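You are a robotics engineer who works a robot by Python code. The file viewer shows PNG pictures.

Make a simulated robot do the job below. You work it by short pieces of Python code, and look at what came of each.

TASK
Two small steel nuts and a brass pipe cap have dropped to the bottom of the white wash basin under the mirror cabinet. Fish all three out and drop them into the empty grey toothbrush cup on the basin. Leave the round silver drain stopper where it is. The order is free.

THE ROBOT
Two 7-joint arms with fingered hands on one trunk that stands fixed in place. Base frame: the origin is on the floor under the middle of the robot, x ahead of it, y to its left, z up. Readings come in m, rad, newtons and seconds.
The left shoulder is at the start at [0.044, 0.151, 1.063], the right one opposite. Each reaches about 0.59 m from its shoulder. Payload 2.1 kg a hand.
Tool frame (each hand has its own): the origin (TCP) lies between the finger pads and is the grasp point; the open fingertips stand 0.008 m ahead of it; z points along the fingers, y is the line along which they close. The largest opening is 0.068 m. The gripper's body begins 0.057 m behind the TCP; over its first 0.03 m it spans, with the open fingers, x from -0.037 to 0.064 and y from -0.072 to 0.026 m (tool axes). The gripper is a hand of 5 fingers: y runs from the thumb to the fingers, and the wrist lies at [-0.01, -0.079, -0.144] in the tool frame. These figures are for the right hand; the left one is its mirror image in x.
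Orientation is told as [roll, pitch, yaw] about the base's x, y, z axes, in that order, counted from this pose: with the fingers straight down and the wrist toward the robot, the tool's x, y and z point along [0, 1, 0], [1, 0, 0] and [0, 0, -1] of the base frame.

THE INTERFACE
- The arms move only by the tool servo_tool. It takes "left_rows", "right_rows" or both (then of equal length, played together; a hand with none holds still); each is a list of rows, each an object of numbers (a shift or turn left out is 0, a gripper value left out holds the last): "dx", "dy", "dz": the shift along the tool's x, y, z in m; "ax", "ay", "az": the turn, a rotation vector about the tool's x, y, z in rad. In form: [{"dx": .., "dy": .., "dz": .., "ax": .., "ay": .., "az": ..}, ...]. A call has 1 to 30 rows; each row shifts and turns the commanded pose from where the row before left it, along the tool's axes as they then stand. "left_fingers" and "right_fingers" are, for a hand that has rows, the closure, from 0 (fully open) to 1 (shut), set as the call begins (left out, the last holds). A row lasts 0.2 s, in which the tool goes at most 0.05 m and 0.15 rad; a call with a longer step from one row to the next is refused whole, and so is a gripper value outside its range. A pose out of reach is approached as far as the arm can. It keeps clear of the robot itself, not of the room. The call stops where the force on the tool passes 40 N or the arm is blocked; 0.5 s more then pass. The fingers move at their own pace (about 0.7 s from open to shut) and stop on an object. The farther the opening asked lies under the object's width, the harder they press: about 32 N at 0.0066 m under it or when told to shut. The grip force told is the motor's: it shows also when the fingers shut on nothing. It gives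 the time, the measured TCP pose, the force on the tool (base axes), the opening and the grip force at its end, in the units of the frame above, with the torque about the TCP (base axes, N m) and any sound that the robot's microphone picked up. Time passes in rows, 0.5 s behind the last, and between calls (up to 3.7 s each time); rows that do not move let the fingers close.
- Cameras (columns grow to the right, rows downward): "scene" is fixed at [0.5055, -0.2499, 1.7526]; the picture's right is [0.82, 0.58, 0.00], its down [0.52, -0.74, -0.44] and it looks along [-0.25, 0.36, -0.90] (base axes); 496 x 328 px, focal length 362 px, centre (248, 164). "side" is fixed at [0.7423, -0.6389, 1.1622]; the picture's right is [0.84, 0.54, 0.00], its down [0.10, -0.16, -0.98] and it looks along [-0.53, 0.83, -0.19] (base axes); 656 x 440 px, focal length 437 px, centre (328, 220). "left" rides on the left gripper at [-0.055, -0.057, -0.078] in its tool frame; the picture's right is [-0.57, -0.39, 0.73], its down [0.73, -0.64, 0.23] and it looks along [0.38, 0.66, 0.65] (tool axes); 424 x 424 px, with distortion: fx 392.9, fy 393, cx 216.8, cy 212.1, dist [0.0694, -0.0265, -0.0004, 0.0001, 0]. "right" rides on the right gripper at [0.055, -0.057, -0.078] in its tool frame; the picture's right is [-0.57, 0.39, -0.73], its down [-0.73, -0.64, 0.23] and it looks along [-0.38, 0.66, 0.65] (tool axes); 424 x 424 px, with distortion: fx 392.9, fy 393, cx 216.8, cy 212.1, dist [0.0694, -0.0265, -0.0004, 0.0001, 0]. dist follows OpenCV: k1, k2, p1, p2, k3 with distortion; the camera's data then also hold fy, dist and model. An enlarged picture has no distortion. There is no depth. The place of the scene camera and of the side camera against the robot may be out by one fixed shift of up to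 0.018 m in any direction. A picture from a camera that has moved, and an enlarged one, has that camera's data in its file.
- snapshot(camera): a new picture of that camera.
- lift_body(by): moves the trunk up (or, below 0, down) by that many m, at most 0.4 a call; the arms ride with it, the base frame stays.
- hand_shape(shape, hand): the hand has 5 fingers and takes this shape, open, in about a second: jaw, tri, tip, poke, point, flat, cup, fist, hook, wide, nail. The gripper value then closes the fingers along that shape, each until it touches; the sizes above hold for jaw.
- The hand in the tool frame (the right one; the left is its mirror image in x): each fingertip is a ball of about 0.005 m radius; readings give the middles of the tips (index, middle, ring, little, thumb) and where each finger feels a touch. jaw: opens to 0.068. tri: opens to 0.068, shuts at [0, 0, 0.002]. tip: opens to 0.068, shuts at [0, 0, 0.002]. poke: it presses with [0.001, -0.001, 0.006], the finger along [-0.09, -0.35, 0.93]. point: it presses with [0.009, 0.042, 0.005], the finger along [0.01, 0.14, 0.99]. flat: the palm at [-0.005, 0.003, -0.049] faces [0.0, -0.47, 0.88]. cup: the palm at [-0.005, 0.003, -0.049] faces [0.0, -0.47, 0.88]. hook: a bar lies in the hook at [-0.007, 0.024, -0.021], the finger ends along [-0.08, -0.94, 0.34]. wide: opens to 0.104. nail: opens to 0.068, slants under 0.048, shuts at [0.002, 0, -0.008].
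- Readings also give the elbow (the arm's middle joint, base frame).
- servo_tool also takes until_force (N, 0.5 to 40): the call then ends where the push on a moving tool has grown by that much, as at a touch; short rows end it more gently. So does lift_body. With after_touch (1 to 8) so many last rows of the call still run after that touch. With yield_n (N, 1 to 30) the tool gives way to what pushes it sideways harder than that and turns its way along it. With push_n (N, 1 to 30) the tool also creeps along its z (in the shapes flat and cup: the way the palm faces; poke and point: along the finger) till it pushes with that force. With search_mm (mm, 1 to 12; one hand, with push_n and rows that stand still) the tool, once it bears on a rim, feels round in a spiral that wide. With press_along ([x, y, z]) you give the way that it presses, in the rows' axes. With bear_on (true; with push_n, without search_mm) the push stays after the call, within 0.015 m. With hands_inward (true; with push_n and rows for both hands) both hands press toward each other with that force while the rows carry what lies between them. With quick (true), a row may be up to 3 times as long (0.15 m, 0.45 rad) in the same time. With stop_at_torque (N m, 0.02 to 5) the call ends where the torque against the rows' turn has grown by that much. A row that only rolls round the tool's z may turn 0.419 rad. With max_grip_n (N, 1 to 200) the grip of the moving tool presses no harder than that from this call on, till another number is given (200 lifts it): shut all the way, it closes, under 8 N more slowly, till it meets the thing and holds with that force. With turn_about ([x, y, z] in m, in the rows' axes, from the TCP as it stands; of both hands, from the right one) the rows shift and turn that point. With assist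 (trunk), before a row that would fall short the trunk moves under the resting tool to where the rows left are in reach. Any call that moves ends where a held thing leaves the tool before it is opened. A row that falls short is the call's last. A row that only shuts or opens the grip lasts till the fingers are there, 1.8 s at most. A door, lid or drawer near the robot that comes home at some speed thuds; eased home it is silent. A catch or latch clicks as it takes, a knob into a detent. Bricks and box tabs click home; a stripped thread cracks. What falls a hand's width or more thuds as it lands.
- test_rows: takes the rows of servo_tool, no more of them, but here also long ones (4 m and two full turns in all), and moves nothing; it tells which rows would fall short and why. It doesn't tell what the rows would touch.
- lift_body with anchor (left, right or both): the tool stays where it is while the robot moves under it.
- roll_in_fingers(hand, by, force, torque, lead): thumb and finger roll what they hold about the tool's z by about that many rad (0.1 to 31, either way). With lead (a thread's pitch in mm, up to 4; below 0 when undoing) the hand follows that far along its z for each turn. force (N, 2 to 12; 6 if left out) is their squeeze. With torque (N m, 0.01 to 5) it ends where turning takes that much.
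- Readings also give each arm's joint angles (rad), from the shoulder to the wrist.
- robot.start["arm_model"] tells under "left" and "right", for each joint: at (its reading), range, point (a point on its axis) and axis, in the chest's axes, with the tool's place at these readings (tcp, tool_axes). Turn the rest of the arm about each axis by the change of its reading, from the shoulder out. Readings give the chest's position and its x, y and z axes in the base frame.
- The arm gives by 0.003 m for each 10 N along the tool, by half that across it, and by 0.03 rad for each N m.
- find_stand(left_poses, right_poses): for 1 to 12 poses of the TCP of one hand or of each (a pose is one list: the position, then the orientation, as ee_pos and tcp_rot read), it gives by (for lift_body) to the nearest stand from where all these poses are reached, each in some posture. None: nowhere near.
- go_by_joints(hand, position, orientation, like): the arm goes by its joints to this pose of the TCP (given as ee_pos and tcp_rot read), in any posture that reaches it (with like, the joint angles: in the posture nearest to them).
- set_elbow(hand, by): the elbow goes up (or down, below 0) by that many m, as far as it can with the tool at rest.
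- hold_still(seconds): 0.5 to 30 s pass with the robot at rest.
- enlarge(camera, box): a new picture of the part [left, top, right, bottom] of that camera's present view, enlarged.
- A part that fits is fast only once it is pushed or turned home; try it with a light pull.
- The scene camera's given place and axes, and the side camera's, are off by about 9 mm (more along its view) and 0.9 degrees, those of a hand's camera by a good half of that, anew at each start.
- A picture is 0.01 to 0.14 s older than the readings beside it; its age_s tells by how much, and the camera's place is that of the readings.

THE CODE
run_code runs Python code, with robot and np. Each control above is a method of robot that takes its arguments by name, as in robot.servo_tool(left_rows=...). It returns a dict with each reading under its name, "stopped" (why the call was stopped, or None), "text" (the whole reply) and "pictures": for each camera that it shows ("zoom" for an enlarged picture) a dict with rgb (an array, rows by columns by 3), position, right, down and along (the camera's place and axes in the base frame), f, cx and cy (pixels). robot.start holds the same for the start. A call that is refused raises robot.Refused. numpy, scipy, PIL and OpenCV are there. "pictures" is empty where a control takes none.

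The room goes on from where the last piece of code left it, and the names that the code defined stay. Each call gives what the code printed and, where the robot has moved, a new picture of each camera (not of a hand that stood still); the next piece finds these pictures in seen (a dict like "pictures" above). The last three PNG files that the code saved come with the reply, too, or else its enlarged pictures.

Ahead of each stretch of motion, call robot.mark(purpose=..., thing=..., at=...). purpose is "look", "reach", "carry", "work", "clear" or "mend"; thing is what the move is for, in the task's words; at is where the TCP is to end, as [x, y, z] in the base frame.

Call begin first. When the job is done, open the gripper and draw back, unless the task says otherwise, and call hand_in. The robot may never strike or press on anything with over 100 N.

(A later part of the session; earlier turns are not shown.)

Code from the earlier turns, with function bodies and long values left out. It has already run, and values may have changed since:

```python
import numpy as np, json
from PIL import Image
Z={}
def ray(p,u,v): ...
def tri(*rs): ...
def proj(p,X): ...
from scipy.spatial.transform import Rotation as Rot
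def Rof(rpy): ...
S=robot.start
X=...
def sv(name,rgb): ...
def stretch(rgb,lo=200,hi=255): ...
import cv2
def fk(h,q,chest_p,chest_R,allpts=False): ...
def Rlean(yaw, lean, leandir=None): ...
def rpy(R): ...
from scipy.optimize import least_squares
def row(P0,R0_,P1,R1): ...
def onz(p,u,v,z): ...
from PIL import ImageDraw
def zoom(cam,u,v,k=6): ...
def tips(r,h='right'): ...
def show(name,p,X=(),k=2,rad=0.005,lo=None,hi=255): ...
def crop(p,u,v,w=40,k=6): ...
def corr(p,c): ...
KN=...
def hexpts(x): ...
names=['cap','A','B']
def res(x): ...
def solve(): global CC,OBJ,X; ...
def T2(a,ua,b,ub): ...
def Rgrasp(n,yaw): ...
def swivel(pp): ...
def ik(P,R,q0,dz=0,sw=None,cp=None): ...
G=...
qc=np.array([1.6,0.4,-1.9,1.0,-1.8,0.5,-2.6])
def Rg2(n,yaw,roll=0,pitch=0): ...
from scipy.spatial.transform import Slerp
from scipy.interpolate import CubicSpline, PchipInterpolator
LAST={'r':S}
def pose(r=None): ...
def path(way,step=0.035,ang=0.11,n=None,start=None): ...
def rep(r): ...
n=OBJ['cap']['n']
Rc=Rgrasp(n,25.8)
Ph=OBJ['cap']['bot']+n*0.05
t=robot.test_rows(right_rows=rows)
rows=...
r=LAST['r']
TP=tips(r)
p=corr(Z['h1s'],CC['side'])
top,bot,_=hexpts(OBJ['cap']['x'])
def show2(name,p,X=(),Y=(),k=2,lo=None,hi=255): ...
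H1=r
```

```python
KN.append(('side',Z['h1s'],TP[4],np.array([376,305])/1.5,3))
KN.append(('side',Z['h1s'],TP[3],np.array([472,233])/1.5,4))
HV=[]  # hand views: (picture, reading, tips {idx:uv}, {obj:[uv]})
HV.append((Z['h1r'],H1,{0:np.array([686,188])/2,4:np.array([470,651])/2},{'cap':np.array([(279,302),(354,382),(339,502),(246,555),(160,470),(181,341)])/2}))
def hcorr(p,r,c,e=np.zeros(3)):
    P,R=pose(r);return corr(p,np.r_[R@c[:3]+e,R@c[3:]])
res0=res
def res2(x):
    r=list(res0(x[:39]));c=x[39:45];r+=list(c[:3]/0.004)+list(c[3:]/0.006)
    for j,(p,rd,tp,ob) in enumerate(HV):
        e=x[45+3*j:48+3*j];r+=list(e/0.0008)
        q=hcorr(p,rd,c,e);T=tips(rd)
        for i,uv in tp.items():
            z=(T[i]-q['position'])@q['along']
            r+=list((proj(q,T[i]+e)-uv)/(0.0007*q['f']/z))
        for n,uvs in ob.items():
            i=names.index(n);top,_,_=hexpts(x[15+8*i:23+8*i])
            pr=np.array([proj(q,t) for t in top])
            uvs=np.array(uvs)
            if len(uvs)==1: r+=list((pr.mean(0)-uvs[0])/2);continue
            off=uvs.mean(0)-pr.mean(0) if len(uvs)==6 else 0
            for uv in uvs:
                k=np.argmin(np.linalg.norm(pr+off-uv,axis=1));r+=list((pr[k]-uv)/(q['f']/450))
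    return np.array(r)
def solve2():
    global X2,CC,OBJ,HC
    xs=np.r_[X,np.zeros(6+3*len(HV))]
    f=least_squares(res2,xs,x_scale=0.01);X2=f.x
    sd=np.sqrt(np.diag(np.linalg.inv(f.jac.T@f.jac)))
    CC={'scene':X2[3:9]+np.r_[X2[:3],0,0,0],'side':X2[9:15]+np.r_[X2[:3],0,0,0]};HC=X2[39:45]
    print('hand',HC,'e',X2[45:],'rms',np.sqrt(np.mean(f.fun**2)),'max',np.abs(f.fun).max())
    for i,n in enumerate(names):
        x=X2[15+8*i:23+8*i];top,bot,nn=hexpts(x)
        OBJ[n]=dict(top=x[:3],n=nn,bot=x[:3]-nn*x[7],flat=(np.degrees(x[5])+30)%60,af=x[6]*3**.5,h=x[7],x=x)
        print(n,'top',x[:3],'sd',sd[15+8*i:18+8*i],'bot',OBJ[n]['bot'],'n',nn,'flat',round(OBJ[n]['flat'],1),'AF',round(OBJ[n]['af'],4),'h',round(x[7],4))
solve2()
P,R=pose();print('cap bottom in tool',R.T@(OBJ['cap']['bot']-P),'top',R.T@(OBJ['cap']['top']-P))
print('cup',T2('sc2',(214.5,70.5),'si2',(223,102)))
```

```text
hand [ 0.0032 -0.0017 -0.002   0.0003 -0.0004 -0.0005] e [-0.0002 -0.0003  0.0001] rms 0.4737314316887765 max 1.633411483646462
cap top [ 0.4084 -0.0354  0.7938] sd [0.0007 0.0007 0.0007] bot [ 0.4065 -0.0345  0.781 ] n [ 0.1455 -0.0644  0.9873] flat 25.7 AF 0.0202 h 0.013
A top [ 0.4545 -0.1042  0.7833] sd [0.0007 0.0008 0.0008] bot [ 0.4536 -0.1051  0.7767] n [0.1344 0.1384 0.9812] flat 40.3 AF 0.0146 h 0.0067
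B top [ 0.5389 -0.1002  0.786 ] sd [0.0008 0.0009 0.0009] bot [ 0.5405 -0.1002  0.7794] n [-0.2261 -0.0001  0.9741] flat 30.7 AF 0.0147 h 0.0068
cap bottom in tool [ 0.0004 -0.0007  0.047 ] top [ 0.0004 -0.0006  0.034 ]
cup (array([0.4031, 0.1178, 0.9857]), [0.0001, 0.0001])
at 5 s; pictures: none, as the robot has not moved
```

```python
def brief(r):
    if 'right_ee_pos' in r: LAST['r']=r
    for l in r['text'].split('\n'):
        if not l.startswith(('left_','chest axes','trunk travel')): print(l)
    print('--');return r
n=OBJ['cap']['n']
rows,_,_=path([(OBJ['cap']['bot']+n*0.004,Rgrasp(n,25.7))],step=0.016)
brief(robot.servo_tool(right_rows=rows))
brief(robot.servo_tool(right_rows=[{}]*4,push_n=3))
P,R=pose();d=R.T@(OBJ['cap']['bot']-P);print('bottom in tool',d)
if abs(d[2])<0.005:
    brief(robot.servo_tool(right_rows=[{}]*5,right_fingers=1.0,max_grip_n=5,push_n=3))
```

```text
time_s: 6.6
right_ee_pos: [0.4077, -0.0354, 0.7838]
right_tcp_rot: [0.119, 0.097, 0.461]
right_ft_force: [-0.3, -0.2, 0.3]
right_ft_torque: [0.01, -0.02, 0.0]
right_opening: 0.0326
right_finger_force: 0.0
right_shape: nail
right_fingertips: [[0.0001, 0.0216, -0.0068], [-0.0059, -0.0022, -0.0309], [-0.0159, -0.005, -0.0363], [-0.0235, -0.007, -0.0402], [0.0004, -0.0223, -0.0081]]
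right_joint angles: [1.396, 0.515, -1.738, 1.471, -2.087, 0.742, -2.379]
right_elbow: [0.2384, -0.2372, 0.9987]
right joints allow a turn about the tool's z of: [1.745, -0.175]
chest position: [0.0263, 0.0013, 1.0651]
--
time_s: 8.0
right_ee_pos: [0.4074, -0.0352, 0.7801]
right_tcp_rot: [0.126, 0.099, 0.464]
right_ft_force: [-0.9, -0.7, 0.1]
right_mean force: [0.1, -0.15, -0.21]
right_ft_torque: [-0.01, 0.04, 0.0]
right_opening: 0.0326
right_finger_force: 0.0
right_shape: nail
right_fingertips: [[0.0001, 0.0216, -0.0068], [-0.0059, -0.0022, -0.0309], [-0.0159, -0.005, -0.0363], [-0.0235, -0.007, -0.0402], [0.0004, -0.0223, -0.0081]]
right_joint angles: [1.386, 0.511, -1.738, 1.454, -2.077, 0.728, -2.393]
right_elbow: [0.2391, -0.236, 1.0013]
right joints allow a turn about the tool's z of: [1.745, -0.175]
chest position: [0.0263, 0.0013, 1.0651]
--
bottom in tool [ 0.0011 -0.0006 -0.0007]
time_s: 10.3
right_ee_pos: [0.4074, -0.0358, 0.7795]
right_tcp_rot: [0.126, 0.099, 0.464]
right_ft_force: [-0.6, -1.0, 3.8]
right_mean force: [-0.14, -0.21, 3.17]
right_ft_torque: [0.04, 0.01, 0.01]
right_opening: 0.0193
right_finger_force: 4.7
right_shape: nail
right_fingertips: [[0.0019, 0.0135, -0.0085], [-0.0047, -0.0022, -0.0365], [-0.0167, -0.0033, -0.0412], [-0.0235, -0.004, -0.045], [0.0013, -0.0155, -0.0087]]
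right_touch: [[0.0008, 0.0107, -0.0076], -, -, -, [0.0012, -0.013, -0.007]]
right_joint angles: [1.382, 0.506, -1.74, 1.445, -2.079, 0.721, -2.395]
right_elbow: [0.2352, -0.2354, 0.9965]
right joints allow a turn about the tool's z of: [1.745, -0.175]
chest position: [0.0261, 0.0013, 1.0651]
--
at 10 s; pictures: scene, right, side
```

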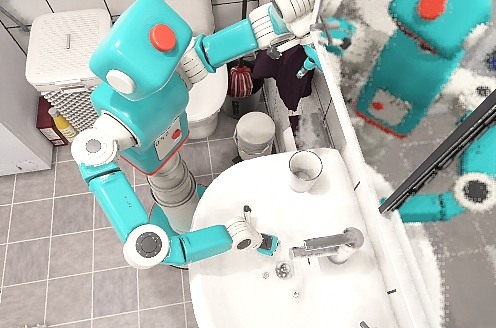

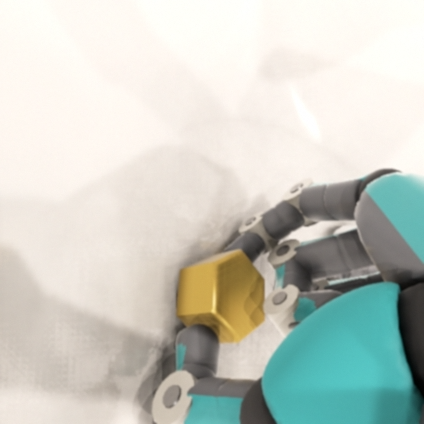

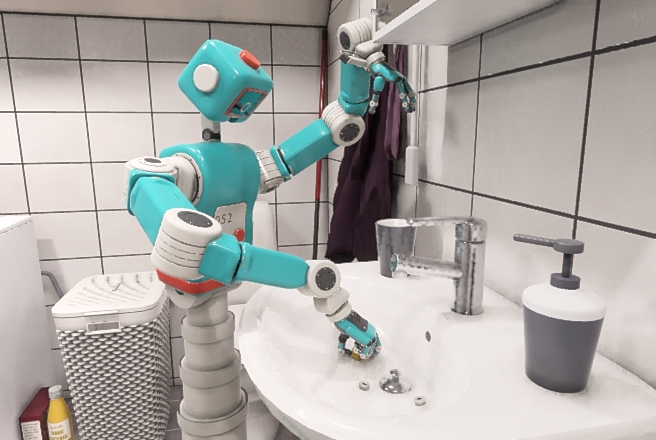

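```python
CUP=np.array([0.4031,0.1178,0.9857])
Rcup=Rlean(24,6);Pcup=CUP+[0,0,0.009]
P,R=pose()
P1=P-R[:,2]*0.016
lift=[dict(dz=-0.008)]*2
rows,PP,RR=path([([0.400,-0.022,0.90],Rlean(25,-2)),([0.395,0.015,0.995],Rlean(24,4)),([0.400,0.075,1.018],Rcup),(Pcup+[0,-0.004,0.012],Rcup),(Pcup,Rcup)],step=0.03,start=(P1,R))
print(PP.round(3))
t=robot.test_rows(right_rows=lift+rows);print(t['text'])
if 'every row' in t['text']:
    robot.mark(purpose='carry',thing='brass pipe cap',at=[float(v) for v in Pcup])
    r=brief(robot.servo_tool(right_rows=lift+rows))
    Z['c1']=zoom('side',396,215,5);Z['c2']=zoom('scene',305,165,5)
    show('a.png',corr(Z['c1'],CC['side']),tips(r)[::4],k=1.3);show('b.png',corr(Z['c2'],CC['scene']),tips(r)[::4],k=1.5)
```

```text
[[ 0.41  -0.037  0.795]
 [ 0.408 -0.036  0.811]
 [ 0.405 -0.033  0.839]
 [ 0.403 -0.029  0.867]
 [ 0.4   -0.023  0.894]
 [ 0.399 -0.017  0.922]
 [ 0.397 -0.008  0.952]
 [ 0.395  0.003  0.979]
 [ 0.395  0.017  0.997]
 [ 0.397  0.041  1.01 ]
 [ 0.4    0.071  1.018]
 [ 0.402  0.101  1.014]
 [ 0.403  0.115  1.005]
 [ 0.403  0.118  0.995]]
every row is in reach
right fingertips at the last pose, as now bent (base frame): [[0.412, 0.126, 1.001], [0.399, 0.112, 1.029], [0.401, 0.102, 1.033], [0.403, 0.094, 1.036], [0.386, 0.113, 0.999]]
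time_s: 13.9
right_ee_pos: [0.4028, 0.1213, 0.9932]
right_tcp_rot: [-0.002, -0.1, 0.419]
right_ft_force: [-0.8, 0.1, -0.3]
right_ft_torque: [0.01, 0.03, 0.03]
right_opening: 0.0184
right_finger_force: 4.8
right_shape: nail
right_fingertips: [[0.0011, 0.0134, -0.0073], [-0.0047, -0.0022, -0.0365], [-0.016, -0.0038, -0.042], [-0.0235, -0.004, -0.045], [0.0017, -0.0156, -0.0073]]
right_touch: [[0.0009, 0.0113, -0.0066], -, -, -, [0.0015, -0.012, -0.0071]]
right_joint angles: [1.892, -0.031, -1.539, 1.339, -2.004, 1.23, -2.089]
right_elbow: [0.2547, -0.1202, 1.1101]
right joints allow a turn about the tool's z of: [0.873, -0.524]
chest position: [0.0261, 0.0005, 1.0649]
--
at 14 s; pictures: scene, right, side, a.png, b.png
```

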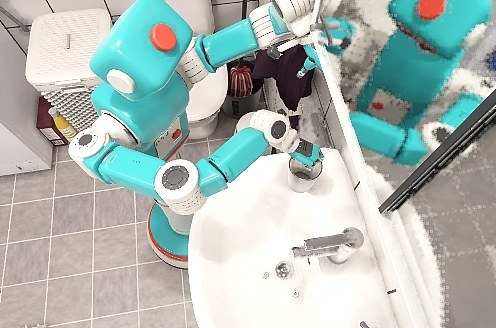

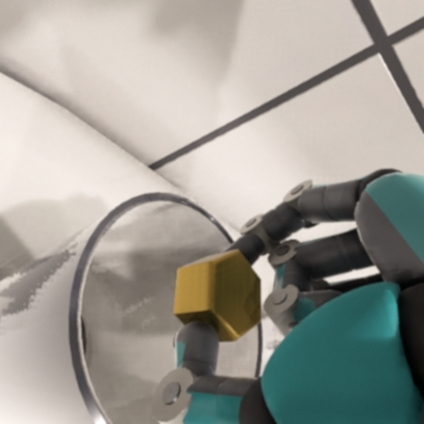

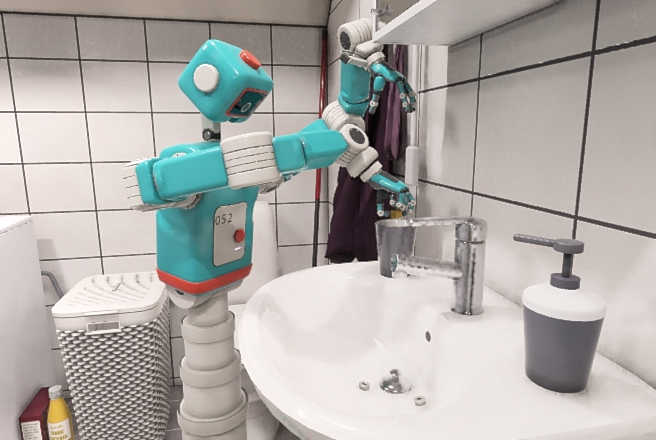

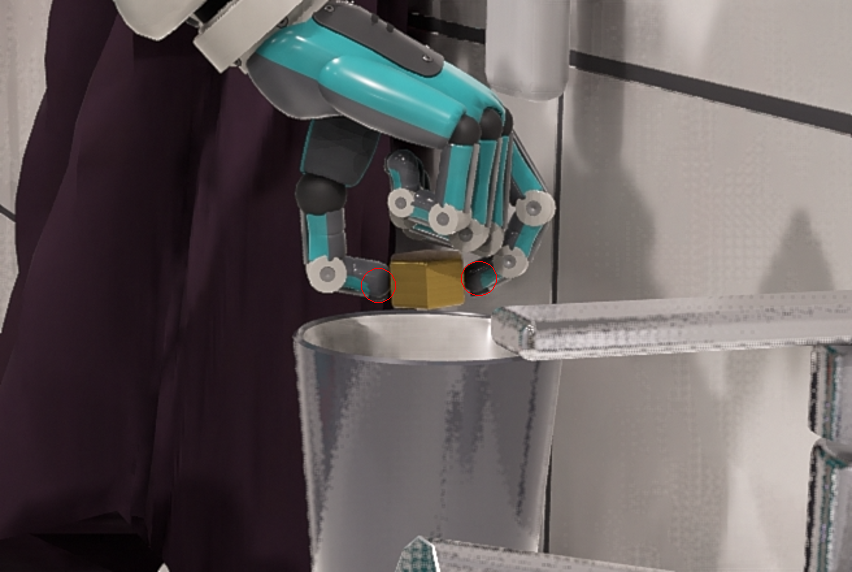

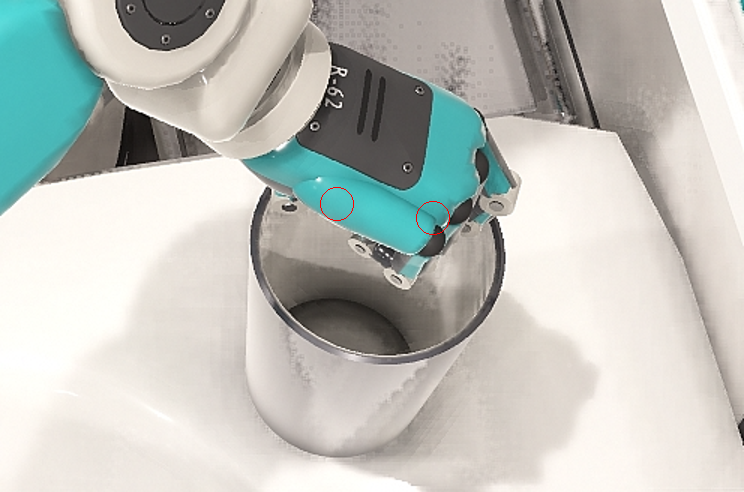

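```python
HS=[((-0.01,-0.079,-0.144),0.044),((-0.01,-0.046,-0.1),0.035),((-0.01,-0.02,-0.07),0.03),((-0.01,0.005,-0.055),0.028),((0.004,0.032,-0.028),0.009),((-0.025,0.018,-0.02),0.011),((0,0.026,-0.01),0.006),((0,-0.034,-0.01),0.006),((0.06,-0.065,-0.087),0.022),((0.035,-0.055,-0.095),0.016),((0,0,-0.006),0.006)]
def segd(x,a,b):
    a=np.array(a);b=np.array(b);t=np.clip((x-a)@(b-a)/((b-a)@(b-a)),0,1);return np.linalg.norm(x-a-t*(b-a))
def cyl(x,c,r,z0,z1):
    dr=np.hypot(x[0]-c[0],x[1]-c[1])-r;dz=max(z0-x[2],x[2]-z1)
    return np.hypot(max(dr,0),max(dz,0))+min(max(dr,dz),0)
OBS={'spout':lambda x:min(segd(x,(0.485,-0.066,0.967),(0.57,0.014,0.945))-0.016,segd(x,(0.492,-0.06,0.96),(0.492,-0.06,0.952))-0.011),
'lever':lambda x:segd(x,(0.5,-0.052,1.027),(0.57,0.0155,1.025))-0.013,
'cup':lambda x:cyl(x,CUP,0.039,0.88,0.986),
'stopper':lambda x:min(cyl(x,(0.487,-0.0645),0.026,0.76,0.781),cyl(x,(0.487,-0.0645),0.011,0.76,0.80))}
def clear(PP,RR):
    for k,f in OBS.items():
        d=[min((f(P+R@np.array(c))-r,j) for j,(c,r) in enumerate(HS)) for P,R in zip(PP,RR)]
        print(k,[round(float(a),3) for a,_ in d],'sphere',min(d)[1])
robot.mark(purpose='clear',thing='brass pipe cap',at=[float(v) for v in pose()[0]])
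r=brief(robot.servo_tool(right_rows=[{}]*2,right_fingers=0.6))
nA=OBJ['A']['n'];RA=Rgrasp(nA,-19.7);PhA=OBJ['A']['bot']+nA*0.035
wayA=[([0.400,0.085,1.012],Rlean(20,5)),([0.392,0.01,0.995],Rlean(8,1)),([0.395,-0.055,0.925],Rg2(nA,-8,5)),([0.43,-0.088,0.852],RA),(PhA,RA)]
rows,PP,RR=path(wayA,step=0.033);print(PP.round(3));clear(PP,RR)
clear([OBJ['A']['bot']],[RA])
print(robot.test_rows(right_rows=rows)['text'])
Z['c2']=zoom('scene',305,170,6)
```

```text
time_s: 15.4
right_ee_pos: [0.4033, 0.1214, 0.9928]
right_tcp_rot: [-0.002, -0.098, 0.415]
right_ft_force: [0.0, 1.0, -0.6]
right_mean force: [-0.25, -0.01, 0.04]
right_ft_torque: [0.0, 0.04, 0.02]
right_opening: 0.027
right_finger_force: 0.1
right_shape: nail
right_fingertips: [[0.001, 0.0193, -0.0065], [-0.0061, -0.0029, -0.0308], [-0.0151, -0.0041, -0.0379], [-0.0235, -0.0061, -0.0417], [0.0014, -0.0182, -0.0081]]
right_joint angles: [1.89, -0.033, -1.539, 1.335, -2.004, 1.229, -2.091]
right_elbow: [0.2552, -0.119, 1.1114]
right joints allow a turn about the tool's z of: [0.873, -0.524]
chest position: [0.0261, 0.0005, 1.0649]
heard: thud
--
[[ 0.403  0.121  0.993]
 [ 0.402  0.107  1.004]
 [ 0.399  0.079  1.012]
 [ 0.395  0.048  1.007]
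 [ 0.392  0.018  0.998]
 [ 0.392 -0.006  0.985]
 [ 0.393 -0.028  0.964]
 [ 0.394 -0.047  0.938]
 [ 0.397 -0.062  0.914]
 [ 0.409 -0.074  0.888]
 [ 0.424 -0.085  0.862]
 [ 0.44  -0.093  0.837]
 [ 0.452 -0.098  0.819]
 [ 0.458 -0.1    0.811]]
spout [0.148, 0.142, 0.126, 0.103, 0.081, 0.063, 0.049, 0.035, 0.034, 0.029, 0.032, 0.032, 0.029, 0.025] sphere 0
lever [0.139, 0.129, 0.111, 0.091, 0.075, 0.068, 0.06, 0.061, 0.07, 0.08, 0.078, 0.068, 0.064, 0.063] sphere 3
cup [0.007, 0.018, 0.026, 0.035, 0.056, 0.075, 0.073, 0.061, 0.054, 0.052, 0.053, 0.06, 0.066, 0.069] sphere 10
stopper [0.262, 0.263, 0.256, 0.24, 0.223, 0.205, 0.178, 0.15, 0.125, 0.099, 0.072, 0.048, 0.036, 0.032] sphere 6
spout [0.038] sphere 0
lever [0.089] sphere 0
cup [0.076] sphere 8
stopper [0.017] sphere 6
every row is in reach
right fingertips at the last pose, as now bent (base frame): [[0.477, -0.107, 0.816], [0.457, -0.102, 0.842], [0.454, -0.11, 0.851], [0.451, -0.117, 0.856], [0.442, -0.093, 0.82]]
at 15 s; pictures: scene, right, side, 137_zoom.png
```

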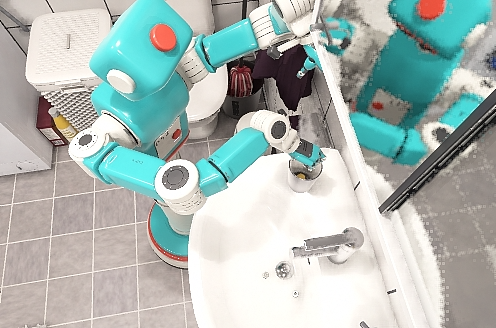

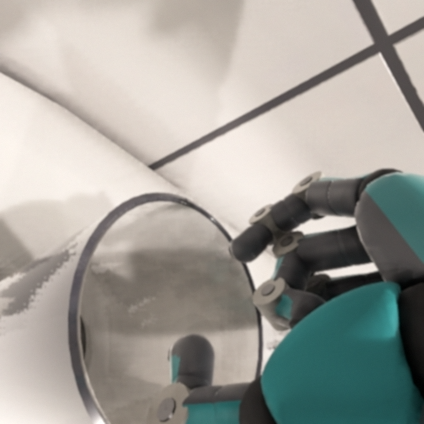

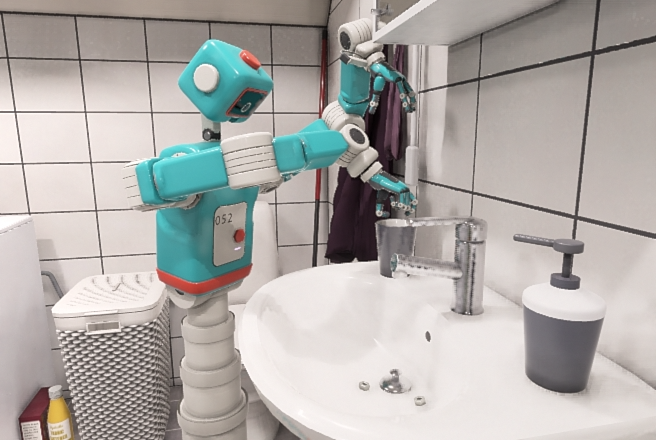

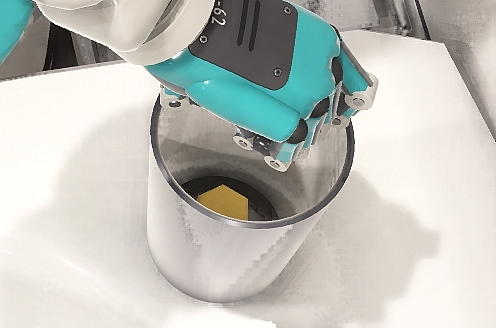

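```python
robot.mark(purpose='reach',thing='steel nut (the near one)',at=[float(v) for v in OBJ['A']['bot']])
rows,PP,RR=path(wayA,step=0.033)
r=brief(robot.servo_tool(right_rows=rows));H2=r;TP=tips(r)
Z['h2r']=robot.enlarge(camera='right',box=[70,200,294,424])['pictures']['zoom']
top,bot,_=hexpts(OBJ['A']['x'])
show2('a.png',hcorr(Z['h2r'],r,HC),TP[::4],list(top),k=2)
Z['h2s']=zoom('side',368,368);show2('b.png',corr(Z['h2s'],CC['side']),TP[::4],list(top),k=1.5)
P,R=pose();print('A bottom in tool',R.T@(OBJ['A']['bot']-P))
```

```text
time_s: 18.4
right_ee_pos: [0.4597, -0.1028, 0.8095]
right_tcp_rot: [-0.177, 0.076, -0.357]
right_ft_force: [0.1, 0.7, 0.2]
right_ft_torque: [0.05, 0.0, -0.03]
right_opening: 0.0271
right_finger_force: 0.1
right_shape: nail
right_fingertips: [[0.001, 0.0193, -0.0065], [-0.0061, -0.0029, -0.0308], [-0.0161, -0.0045, -0.0372], [-0.024, -0.005, -0.0404], [-0.0005, -0.019, -0.0075]]
right_joint angles: [1.534, 0.307, -1.833, 1.154, -2.206, 1.243, -1.772]
right_elbow: [0.2569, -0.1934, 1.0238]
right joints allow a turn about the tool's z of: [0.524, -0.873]
chest position: [0.0263, 0.0, 1.0649]
--
A bottom in tool [ 0.0016 -0.0024  0.0333]
at 18 s; pictures: scene, right, side, a.png, b.png
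```

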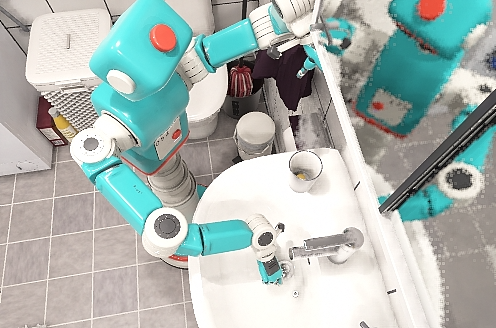

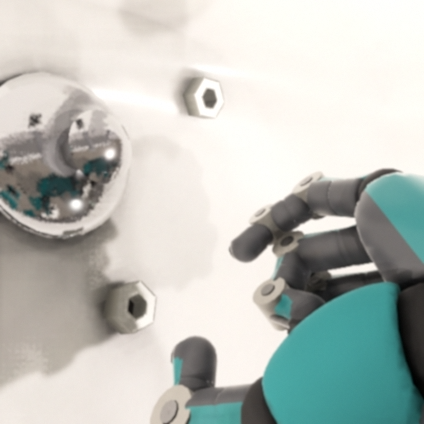

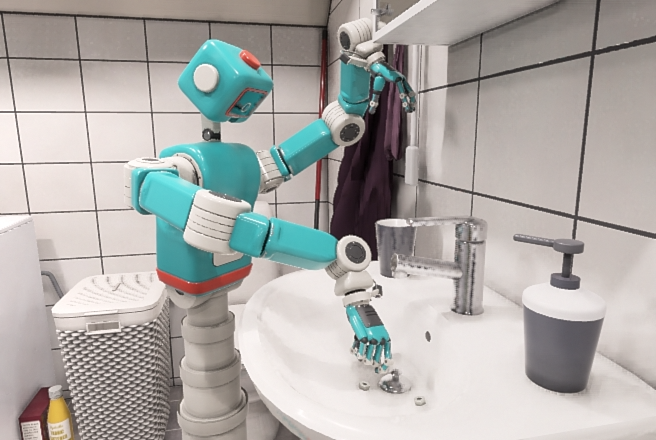

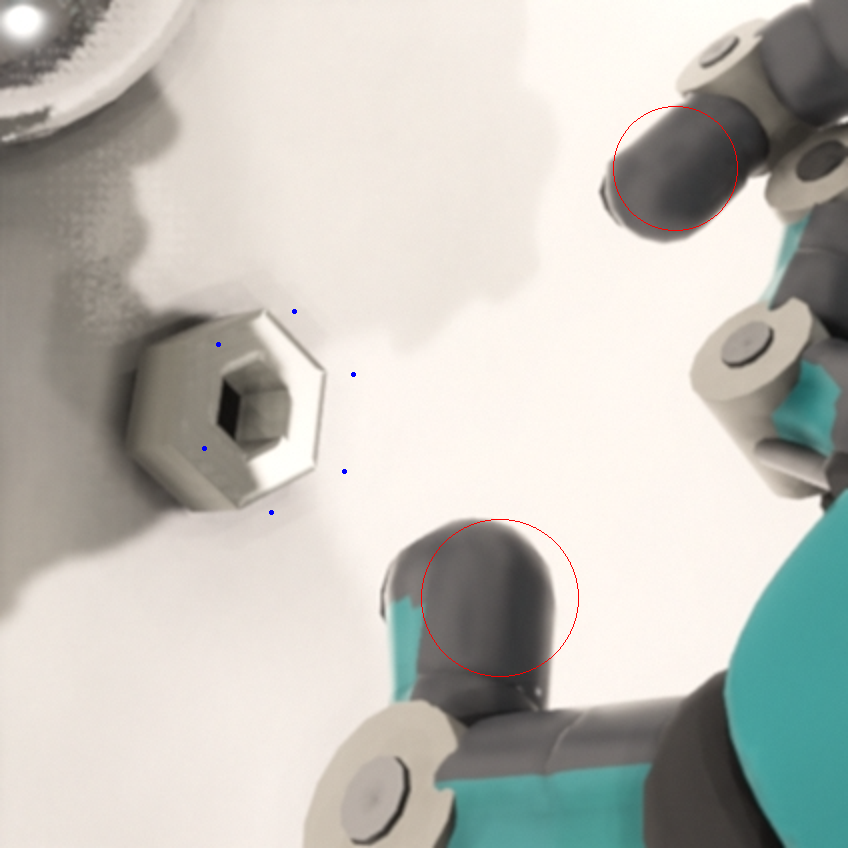

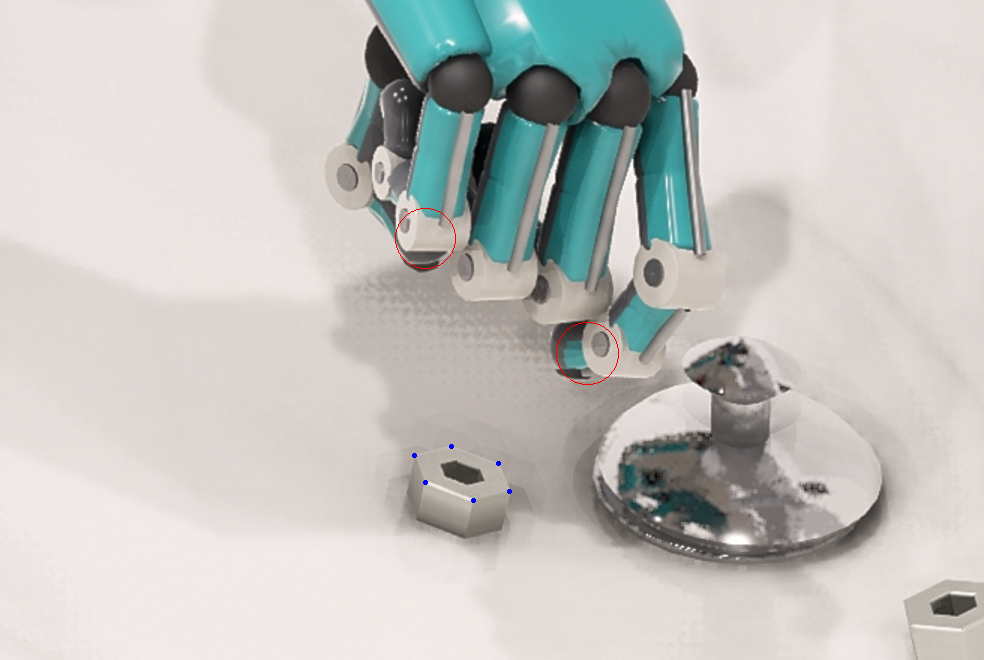

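```python
Z['h2b']=zoom('right',205,97,6)
show2('a.png',hcorr(Z['h2b'],H2,HC),[],list(hexpts(OBJ['B']['x'])[0]),k=2)
Z['h2a']=zoom('right',132,306,6)
show2('b.png',hcorr(Z['h2a'],H2,HC),[],list(hexpts(OBJ['A']['x'])[0]),k=2,lo=60,hi=230)
Z['h2f']=robot.snapshot(camera='right')['pictures']['right']
sv('c.png',cv2.resize(stretch(Z['h2f']['rgb'],205,255),None,fx=2,fy=2))
```

```text
at 18 s; pictures: a.png, b.png, c.png
```

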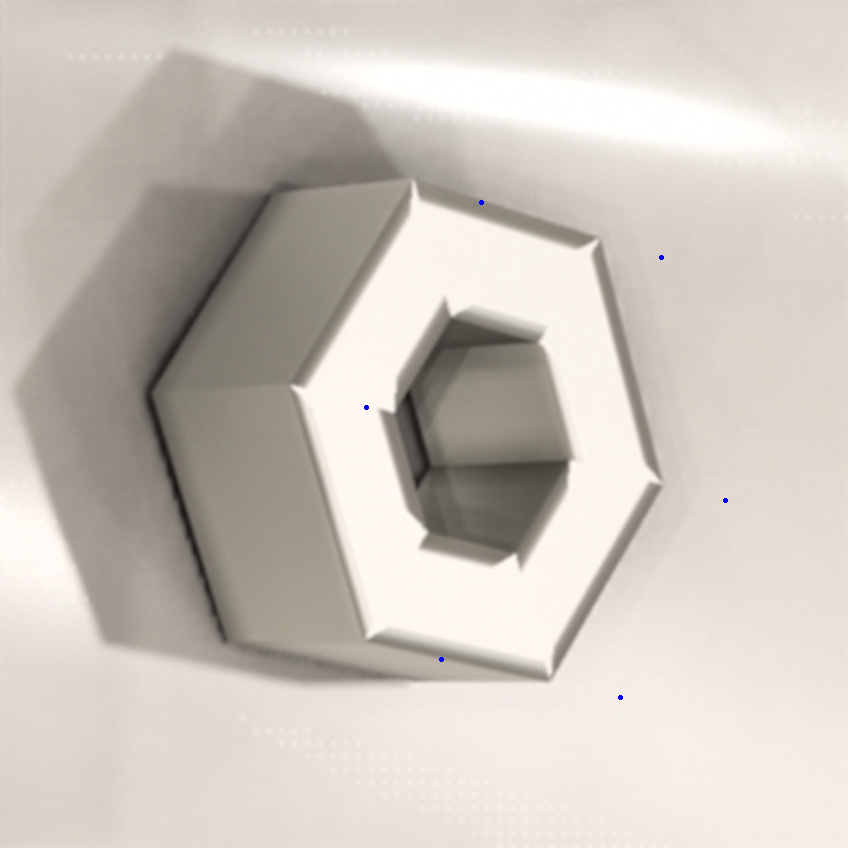

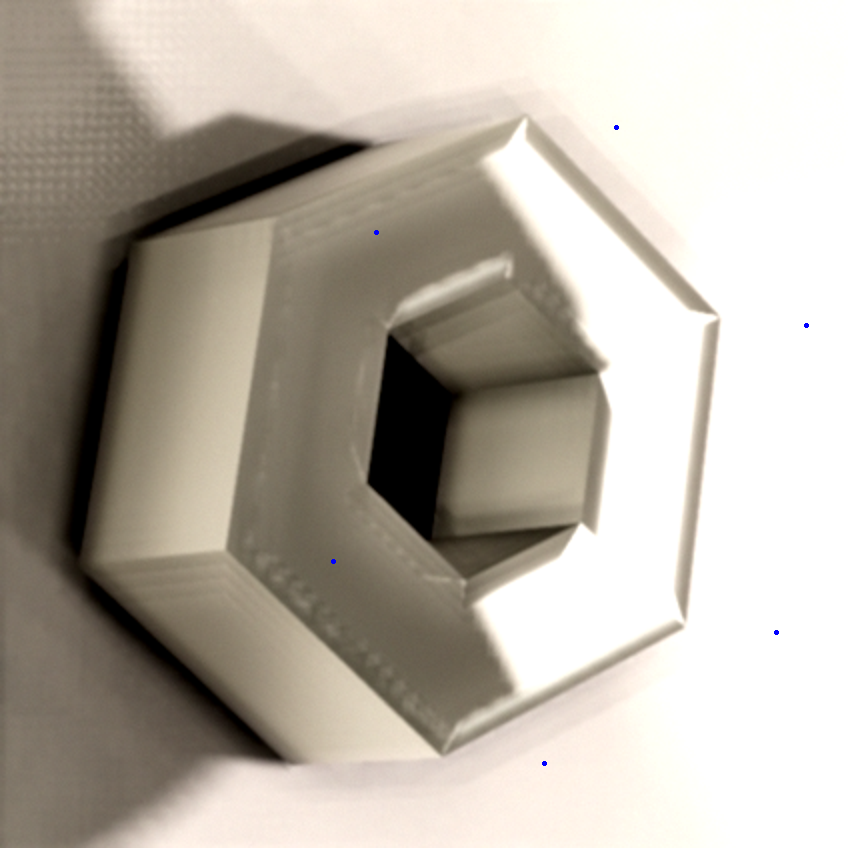

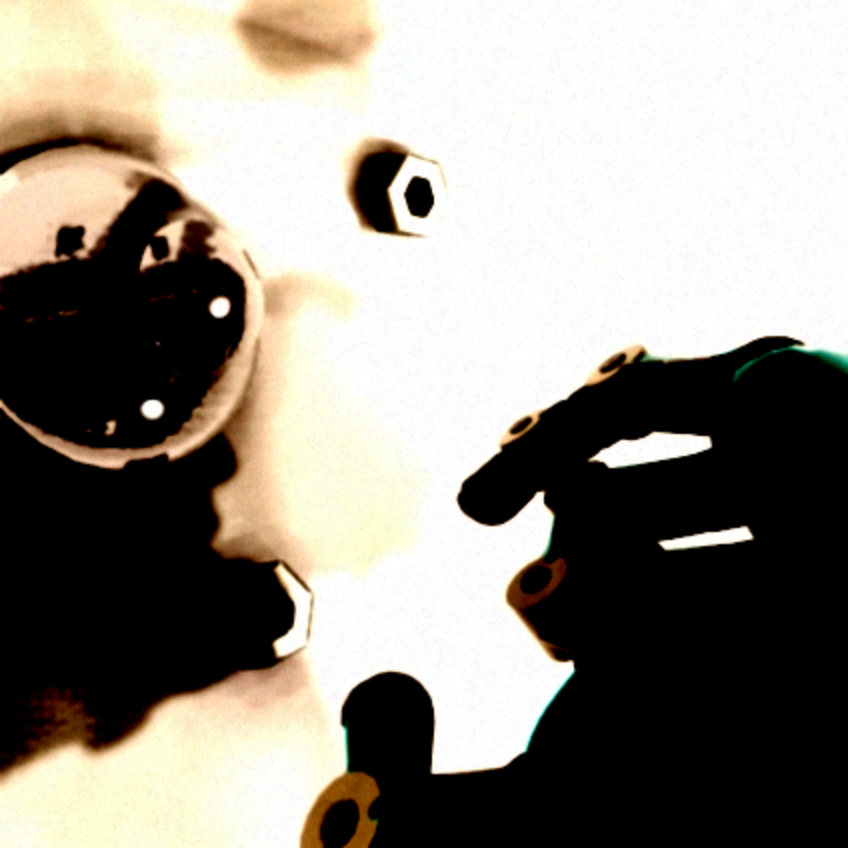

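```python
# one pose error per hand position
HV=[([(Z['h1r'],{0:np.array([686,188])/2,4:np.array([470,651])/2},{'cap':np.array([(279,302),(354,382),(339,502),(246,555),(160,470),(181,341)])/2})],H1,[]),
([(Z['h2r'],{0:np.array([666,180])/2,4:np.array([471,599])/2},{}),
  (Z['h2b'],{},{'B':np.array([(413,179),(597,238),(662,482),(552,680),(366,640),(291,385)])/2}),
  (Z['h2a'],{},{'A':np.array([(526,115),(720,317),(686,626),(443,756),(226,548),(274,217)])/2})],H2,[('side',Z['h2s'],0,np.array([583,349])/1.5,3)])]
def res2(x):
    r=list(res0(x[:39]));c=x[39:45];r+=list(c[:3]/0.004)+list(c[3:]/0.006)
    C={'scene':x[3:9]+np.r_[x[:3],0,0,0],'side':x[9:15]+np.r_[x[:3],0,0,0]}
    for j,(views,rd,ext) in enumerate(HV):
      e=x[45+3*j:48+3*j];r+=list(e/0.001);T=tips(rd)
      for cam,p,i,uv,s in ext: r+=list((proj(corr(p,C[cam]),T[i]+e)-uv)/s)
      for p,tp,ob in views:
        q=hcorr(p,rd,c,e)
        for i,uv in tp.items():
            z=(T[i]-q['position'])@q['along']
            r+=list((proj(q,T[i]+e)-uv)/(0.0007*q['f']/z))
        for n,uvs in ob.items():
            i=names.index(n);top,_,_=hexpts(x[15+8*i:23+8*i])
            pr=np.array([proj(q,t) for t in top]);uvs=np.array(uvs)
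            off=uvs.mean(0)-pr.mean(0)
            for uv in uvs:
                k=np.argmin(np.linalg.norm(pr+off-uv,axis=1));r+=list((pr[k]-uv)/(q['f']/600))
    return np.array(r)
solve2()
P,R=pose();e=X2[48:51];dA=R.T@(OBJ['A']['bot']-P-e);print('A bottom in tool',dA,'normal in tool',R.T@OBJ['A']['n'])
print(HC)
```

```text
hand [ 0.0026 -0.001  -0.0022  0.0011  0.0001 -0.0027] e [-0.001   0.0003 -0.0001  0.0001 -0.0009  0.0008] rms 0.4915978476364485 max 1.6633792909299472
cap top [ 0.4084 -0.0349  0.7934] sd [0.0006 0.0007 0.0006] bot [ 0.4065 -0.0341  0.7806] n [ 0.1473 -0.0651  0.987 ] flat 25.8 AF 0.0202 h 0.013
A top [ 0.4546 -0.1037  0.7827] sd [0.0006 0.0007 0.0007] bot [ 0.4537 -0.1046  0.7762] n [0.1308 0.1416 0.9813] flat 40.2 AF 0.0146 h 0.0067
B top [ 0.5391 -0.0997  0.7855] sd [0.0006 0.0007 0.0007] bot [ 0.5406 -0.0997  0.7789] n [-0.2304 -0.0002  0.9731] flat 30.6 AF 0.0147 h 0.0068
A bottom in tool [ 0.0031 -0.0028  0.0344] normal in tool [ 0.0023 -0.0017 -1.    ]
[ 0.0026 -0.001  -0.0022  0.0011  0.0001 -0.0027]
at 18 s; pictures: none, as the robot has not moved
```

```python
d=dA-np.array([0.0013,-0.0002,0.001])
fr=[(0.35,0.25),(0.45,0.35),(0.2,0.27),(0,0.13)]
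rows=[dict(dx=float(d[0]*a),dy=float(d[1]*a),dz=float(d[2]*b)) for a,b in fr]
brief(robot.servo_tool(right_rows=rows))
r=brief(robot.servo_tool(right_rows=[{}]*4,push_n=3))
P,R=pose();d2=R.T@(OBJ['A']['bot']-P);print('bottom in tool',d2)
if abs(d2[2])<0.005 and abs(d2[0]-0.0013)<0.003:
    r=brief(robot.servo_tool(right_rows=[{}]*5,right_fingers=1.0,max_grip_n=5,push_n=3))
robot.enlarge(camera='right',box=[140,210,320,390]);
```

```text
time_s: 19.5
right_ee_pos: [0.4516, -0.1027, 0.7793]
right_tcp_rot: [-0.175, 0.074, -0.357]
right_ft_force: [0.7, -0.3, -0.3]
right_ft_torque: [0.01, 0.01, -0.01]
right_opening: 0.0271
right_finger_force: 0.0
right_shape: nail
right_fingertips: [[0.001, 0.0193, -0.0065], [-0.0061, -0.0029, -0.0308], [-0.0161, -0.0045, -0.0372], [-0.024, -0.005, -0.0404], [-0.0005, -0.019, -0.0075]]
right_joint angles: [1.459, 0.297, -1.866, 1.136, -2.267, 1.187, -1.709]
right_elbow: [0.2516, -0.1897, 1.0084]
right joints allow a turn about the tool's z of: [0.524, -0.873]
chest position: [0.0262, 0.0, 1.0649]
--
time_s: 20.6
right_ee_pos: [0.4516, -0.1036, 0.775]
right_tcp_rot: [-0.177, 0.073, -0.354]
right_ft_force: [0.5, 0.3, 1.7]
right_mean force: [-0.41, 0.11, 0.05]
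right_ft_torque: [-0.01, -0.02, 0.03]
right_opening: 0.0271
right_finger_force: 0.1
right_shape: nail
right_fingertips: [[0.0006, 0.018, -0.0088], [-0.0061, -0.0029, -0.0308], [-0.0161, -0.0045, -0.0372], [-0.024, -0.005, -0.0404], [-0.0005, -0.019, -0.0075]]
right_touch: [[0.0028, 0.0171, -0.0022], -, -, -, -]
right_joint angles: [1.449, 0.293, -1.869, 1.126, -2.272, 1.178, -1.707]
right_elbow: [0.2534, -0.1907, 1.0032]
right joints allow a turn about the tool's z of: [0.524, -0.873]
chest position: [0.0261, 0.0, 1.0649]
--
bottom in tool [-0.0005  0.0022 -0.0013]
time_s: 22.7
right_ee_pos: [0.4509, -0.1046, 0.7734]
right_tcp_rot: [-0.176, 0.073, -0.354]
right_ft_force: [0.4, -0.1, 3.0]
right_mean force: [0.41, 0.19, 2.54]
right_ft_torque: [-0.01, 0.03, -0.03]
right_opening: 0.0121
right_finger_force: 4.3
right_shape: nail
right_fingertips: [[0.003, 0.0093, -0.0078], [-0.0061, -0.0015, -0.0373], [-0.0156, -0.0032, -0.0413], [-0.0241, -0.0041, -0.0452], [0.0021, -0.0117, -0.0083]]
right_touch: [[0.0027, 0.0071, -0.006], -, -, -, [0.0019, -0.0088, -0.0066]]
right_joint angles: [1.449, 0.295, -1.871, 1.129, -2.274, 1.176, -1.703]
right_elbow: [0.2542, -0.1903, 1.0059]
right joints allow a turn about the tool's z of: [0.524, -0.873]
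chest position: [0.0261, 0.0001, 1.0649]
--
at 23 s; pictures: scene, right, side, 149_zoom.png
```

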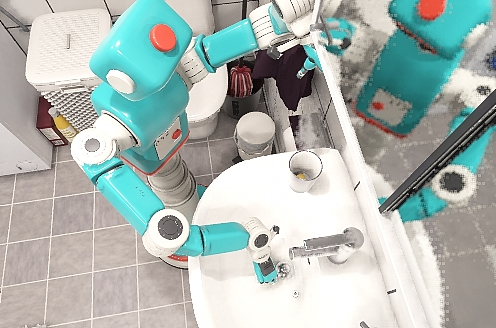

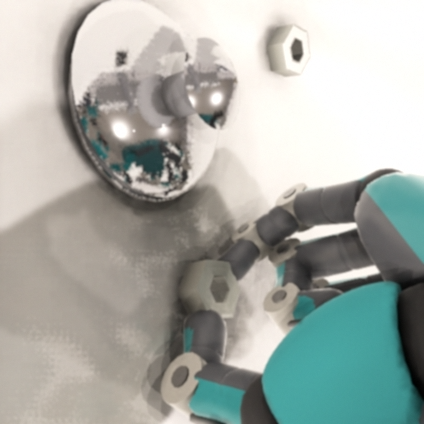

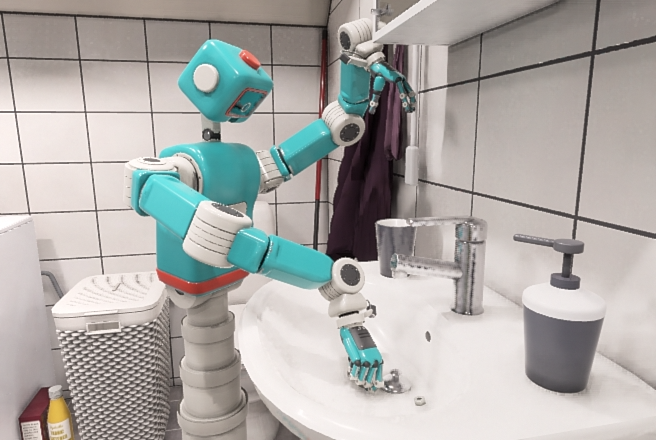

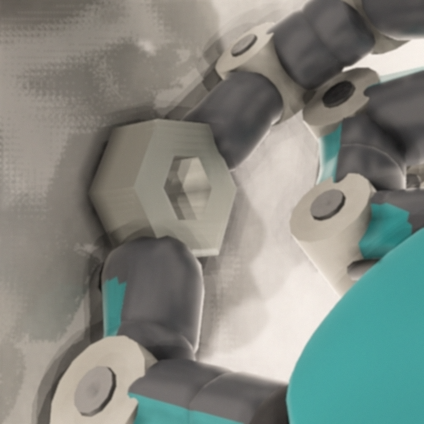

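```python
P,R=pose();P1=P-R[:,2]*0.024
lift=[dict(dz=-0.008)]*3
Pcup=CUP+[0,-0.001,0.007]
way=[([0.432,-0.088,0.85],RA),([0.397,-0.055,0.925],Rg2(nA,-8,5)),([0.392,0.012,0.995],Rlean(8,1)),([0.400,0.08,1.014],Rlean(20,5)),(Pcup+[0,-0.004,0.011],Rcup),(Pcup,Rcup)]
rows,PP,RR=path(way,step=0.028,start=(P1,R));clear(PP,RR)
t=robot.test_rows(right_rows=lift+rows);print(t['text'],len(rows))
if 'every row' in t['text']:
    robot.mark(purpose='carry',thing='steel nut (the near one)',at=[float(v) for v in Pcup])
    r=brief(robot.servo_tool(right_rows=lift+rows))
    Z['c1']=zoom('side',396,215,5)
```

```text
spout [0.032, 0.035, 0.034, 0.032, 0.026, 0.029, 0.032, 0.038, 0.051, 0.065, 0.082, 0.102, 0.122, 0.139, 0.146, 0.144] sphere 3
lever [0.076, 0.072, 0.07, 0.075, 0.078, 0.072, 0.064, 0.059, 0.061, 0.07, 0.076, 0.089, 0.106, 0.124, 0.134, 0.136] sphere 3
cup [0.07, 0.066, 0.059, 0.054, 0.052, 0.052, 0.055, 0.064, 0.075, 0.072, 0.054, 0.038, 0.028, 0.025, 0.016, 0.007] sphere 10
stopper [0.025, 0.031, 0.047, 0.067, 0.09, 0.114, 0.136, 0.159, 0.184, 0.208, 0.224, 0.24, 0.254, 0.264, 0.265, 0.259] sphere 6
every row is in reach
right fingertips at the last pose, as now bent (base frame): [[0.409, 0.122, 1.0], [0.4, 0.109, 1.028], [0.403, 0.099, 1.033], [0.405, 0.092, 1.036], [0.39, 0.114, 0.999]] 15
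time_s: 27.4
right_ee_pos: [0.4043, 0.1186, 0.991]
right_tcp_rot: [0.001, -0.102, 0.414]
right_ft_force: [0.8, 0.5, -0.3]
right_ft_torque: [0.0, 0.0, 0.0]
right_opening: 0.0109
right_finger_force: 5.1
right_shape: nail
right_fingertips: [[0.003, 0.0093, -0.0078], [-0.0061, -0.0015, -0.0373], [-0.0156, -0.0032, -0.0413], [-0.0231, -0.0037, -0.0459], [0.0014, -0.0125, -0.0083]]
right_touch: [[0.0021, 0.0074, -0.0082], -, -, -, [0.0024, -0.0088, -0.0076]]
right_joint angles: [1.883, -0.017, -1.545, 1.349, -2.011, 1.223, -2.087]
right_elbow: [0.2577, -0.1235, 1.1082]
right joints allow a turn about the tool's z of: [0.873, -0.524]
chest position: [0.0261, 0.0004, 1.0649]
--
at 27 s; pictures: scene, right, side, 153_zoom.png
```

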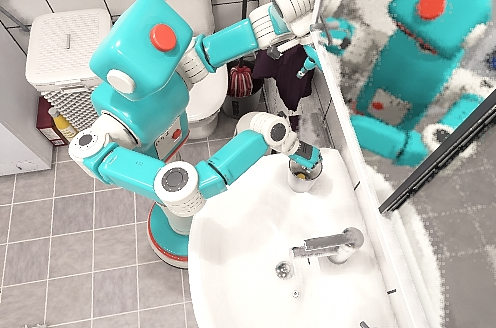

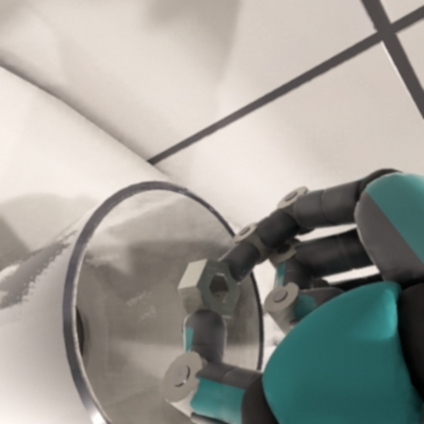

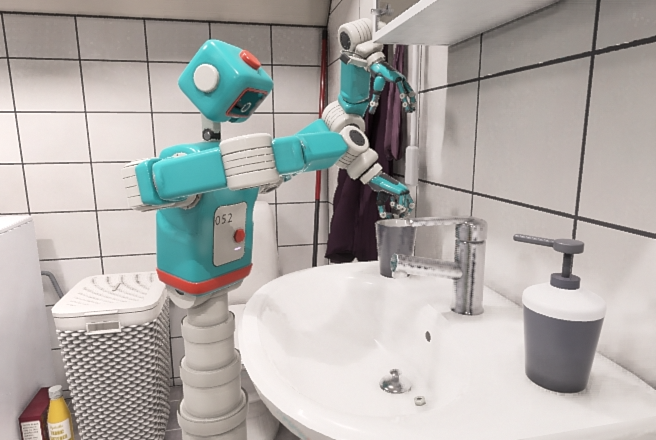

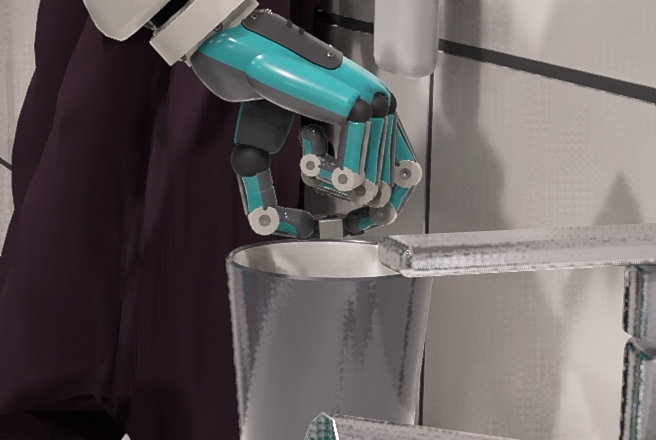

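```python
robot.mark(purpose='clear',thing='steel nut (the near one)',at=[float(v) for v in pose()[0]])
r=brief(robot.servo_tool(right_rows=[{}]*2,right_fingers=0.63))
Z['c2']=zoom('scene',305,170,6);sv('a.png',cv2.resize(Z['c2']['rgb'],None,fx=1.5,fy=1.5))
Z['w1']=zoom('side',430,372,4.5);Z['w2']=zoom('scene',302,280,6)
def auto(rgb,a=8,b=99.5,sig=1.2):
    g=cv2.GaussianBlur(rgb.astype(np.float32).mean(2),(0,0),sig);lo,hi=np.percentile(g,[a,b]);return np.clip((g-lo)/(hi-lo)*255,0,255)
sv('b.png',cv2.resize(auto(Z['w1']['rgb']),None,fx=1.6,fy=1.6));sv('c.png',cv2.resize(auto(Z['w2']['rgb'],20),None,fx=2,fy=2))
```

```text
time_s: 29.0
right_ee_pos: [0.4042, 0.1186, 0.991]
right_tcp_rot: [0.001, -0.102, 0.414]
right_ft_force: [0.6, 0.4, 0.7]
right_mean force: [-0.05, 0.01, -0.05]
right_ft_torque: [0.0, -0.01, 0.03]
right_opening: 0.025
right_finger_force: 0.0
right_shape: nail
right_fingertips: [[0.0011, 0.0169, -0.0071], [-0.0064, -0.0026, -0.0306], [-0.0164, -0.0041, -0.0377], [-0.0233, -0.0063, -0.0417], [0.0009, -0.017, -0.0078]]
right_joint angles: [1.883, -0.017, -1.545, 1.349, -2.011, 1.223, -2.087]
right_elbow: [0.2577, -0.1235, 1.1082]
right joints allow a turn about the tool's z of: [0.873, -0.524]
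chest position: [0.0261, 0.0004, 1.0649]
--
at 29 s; pictures: scene, right, side, a.png, b.png, c.png
```

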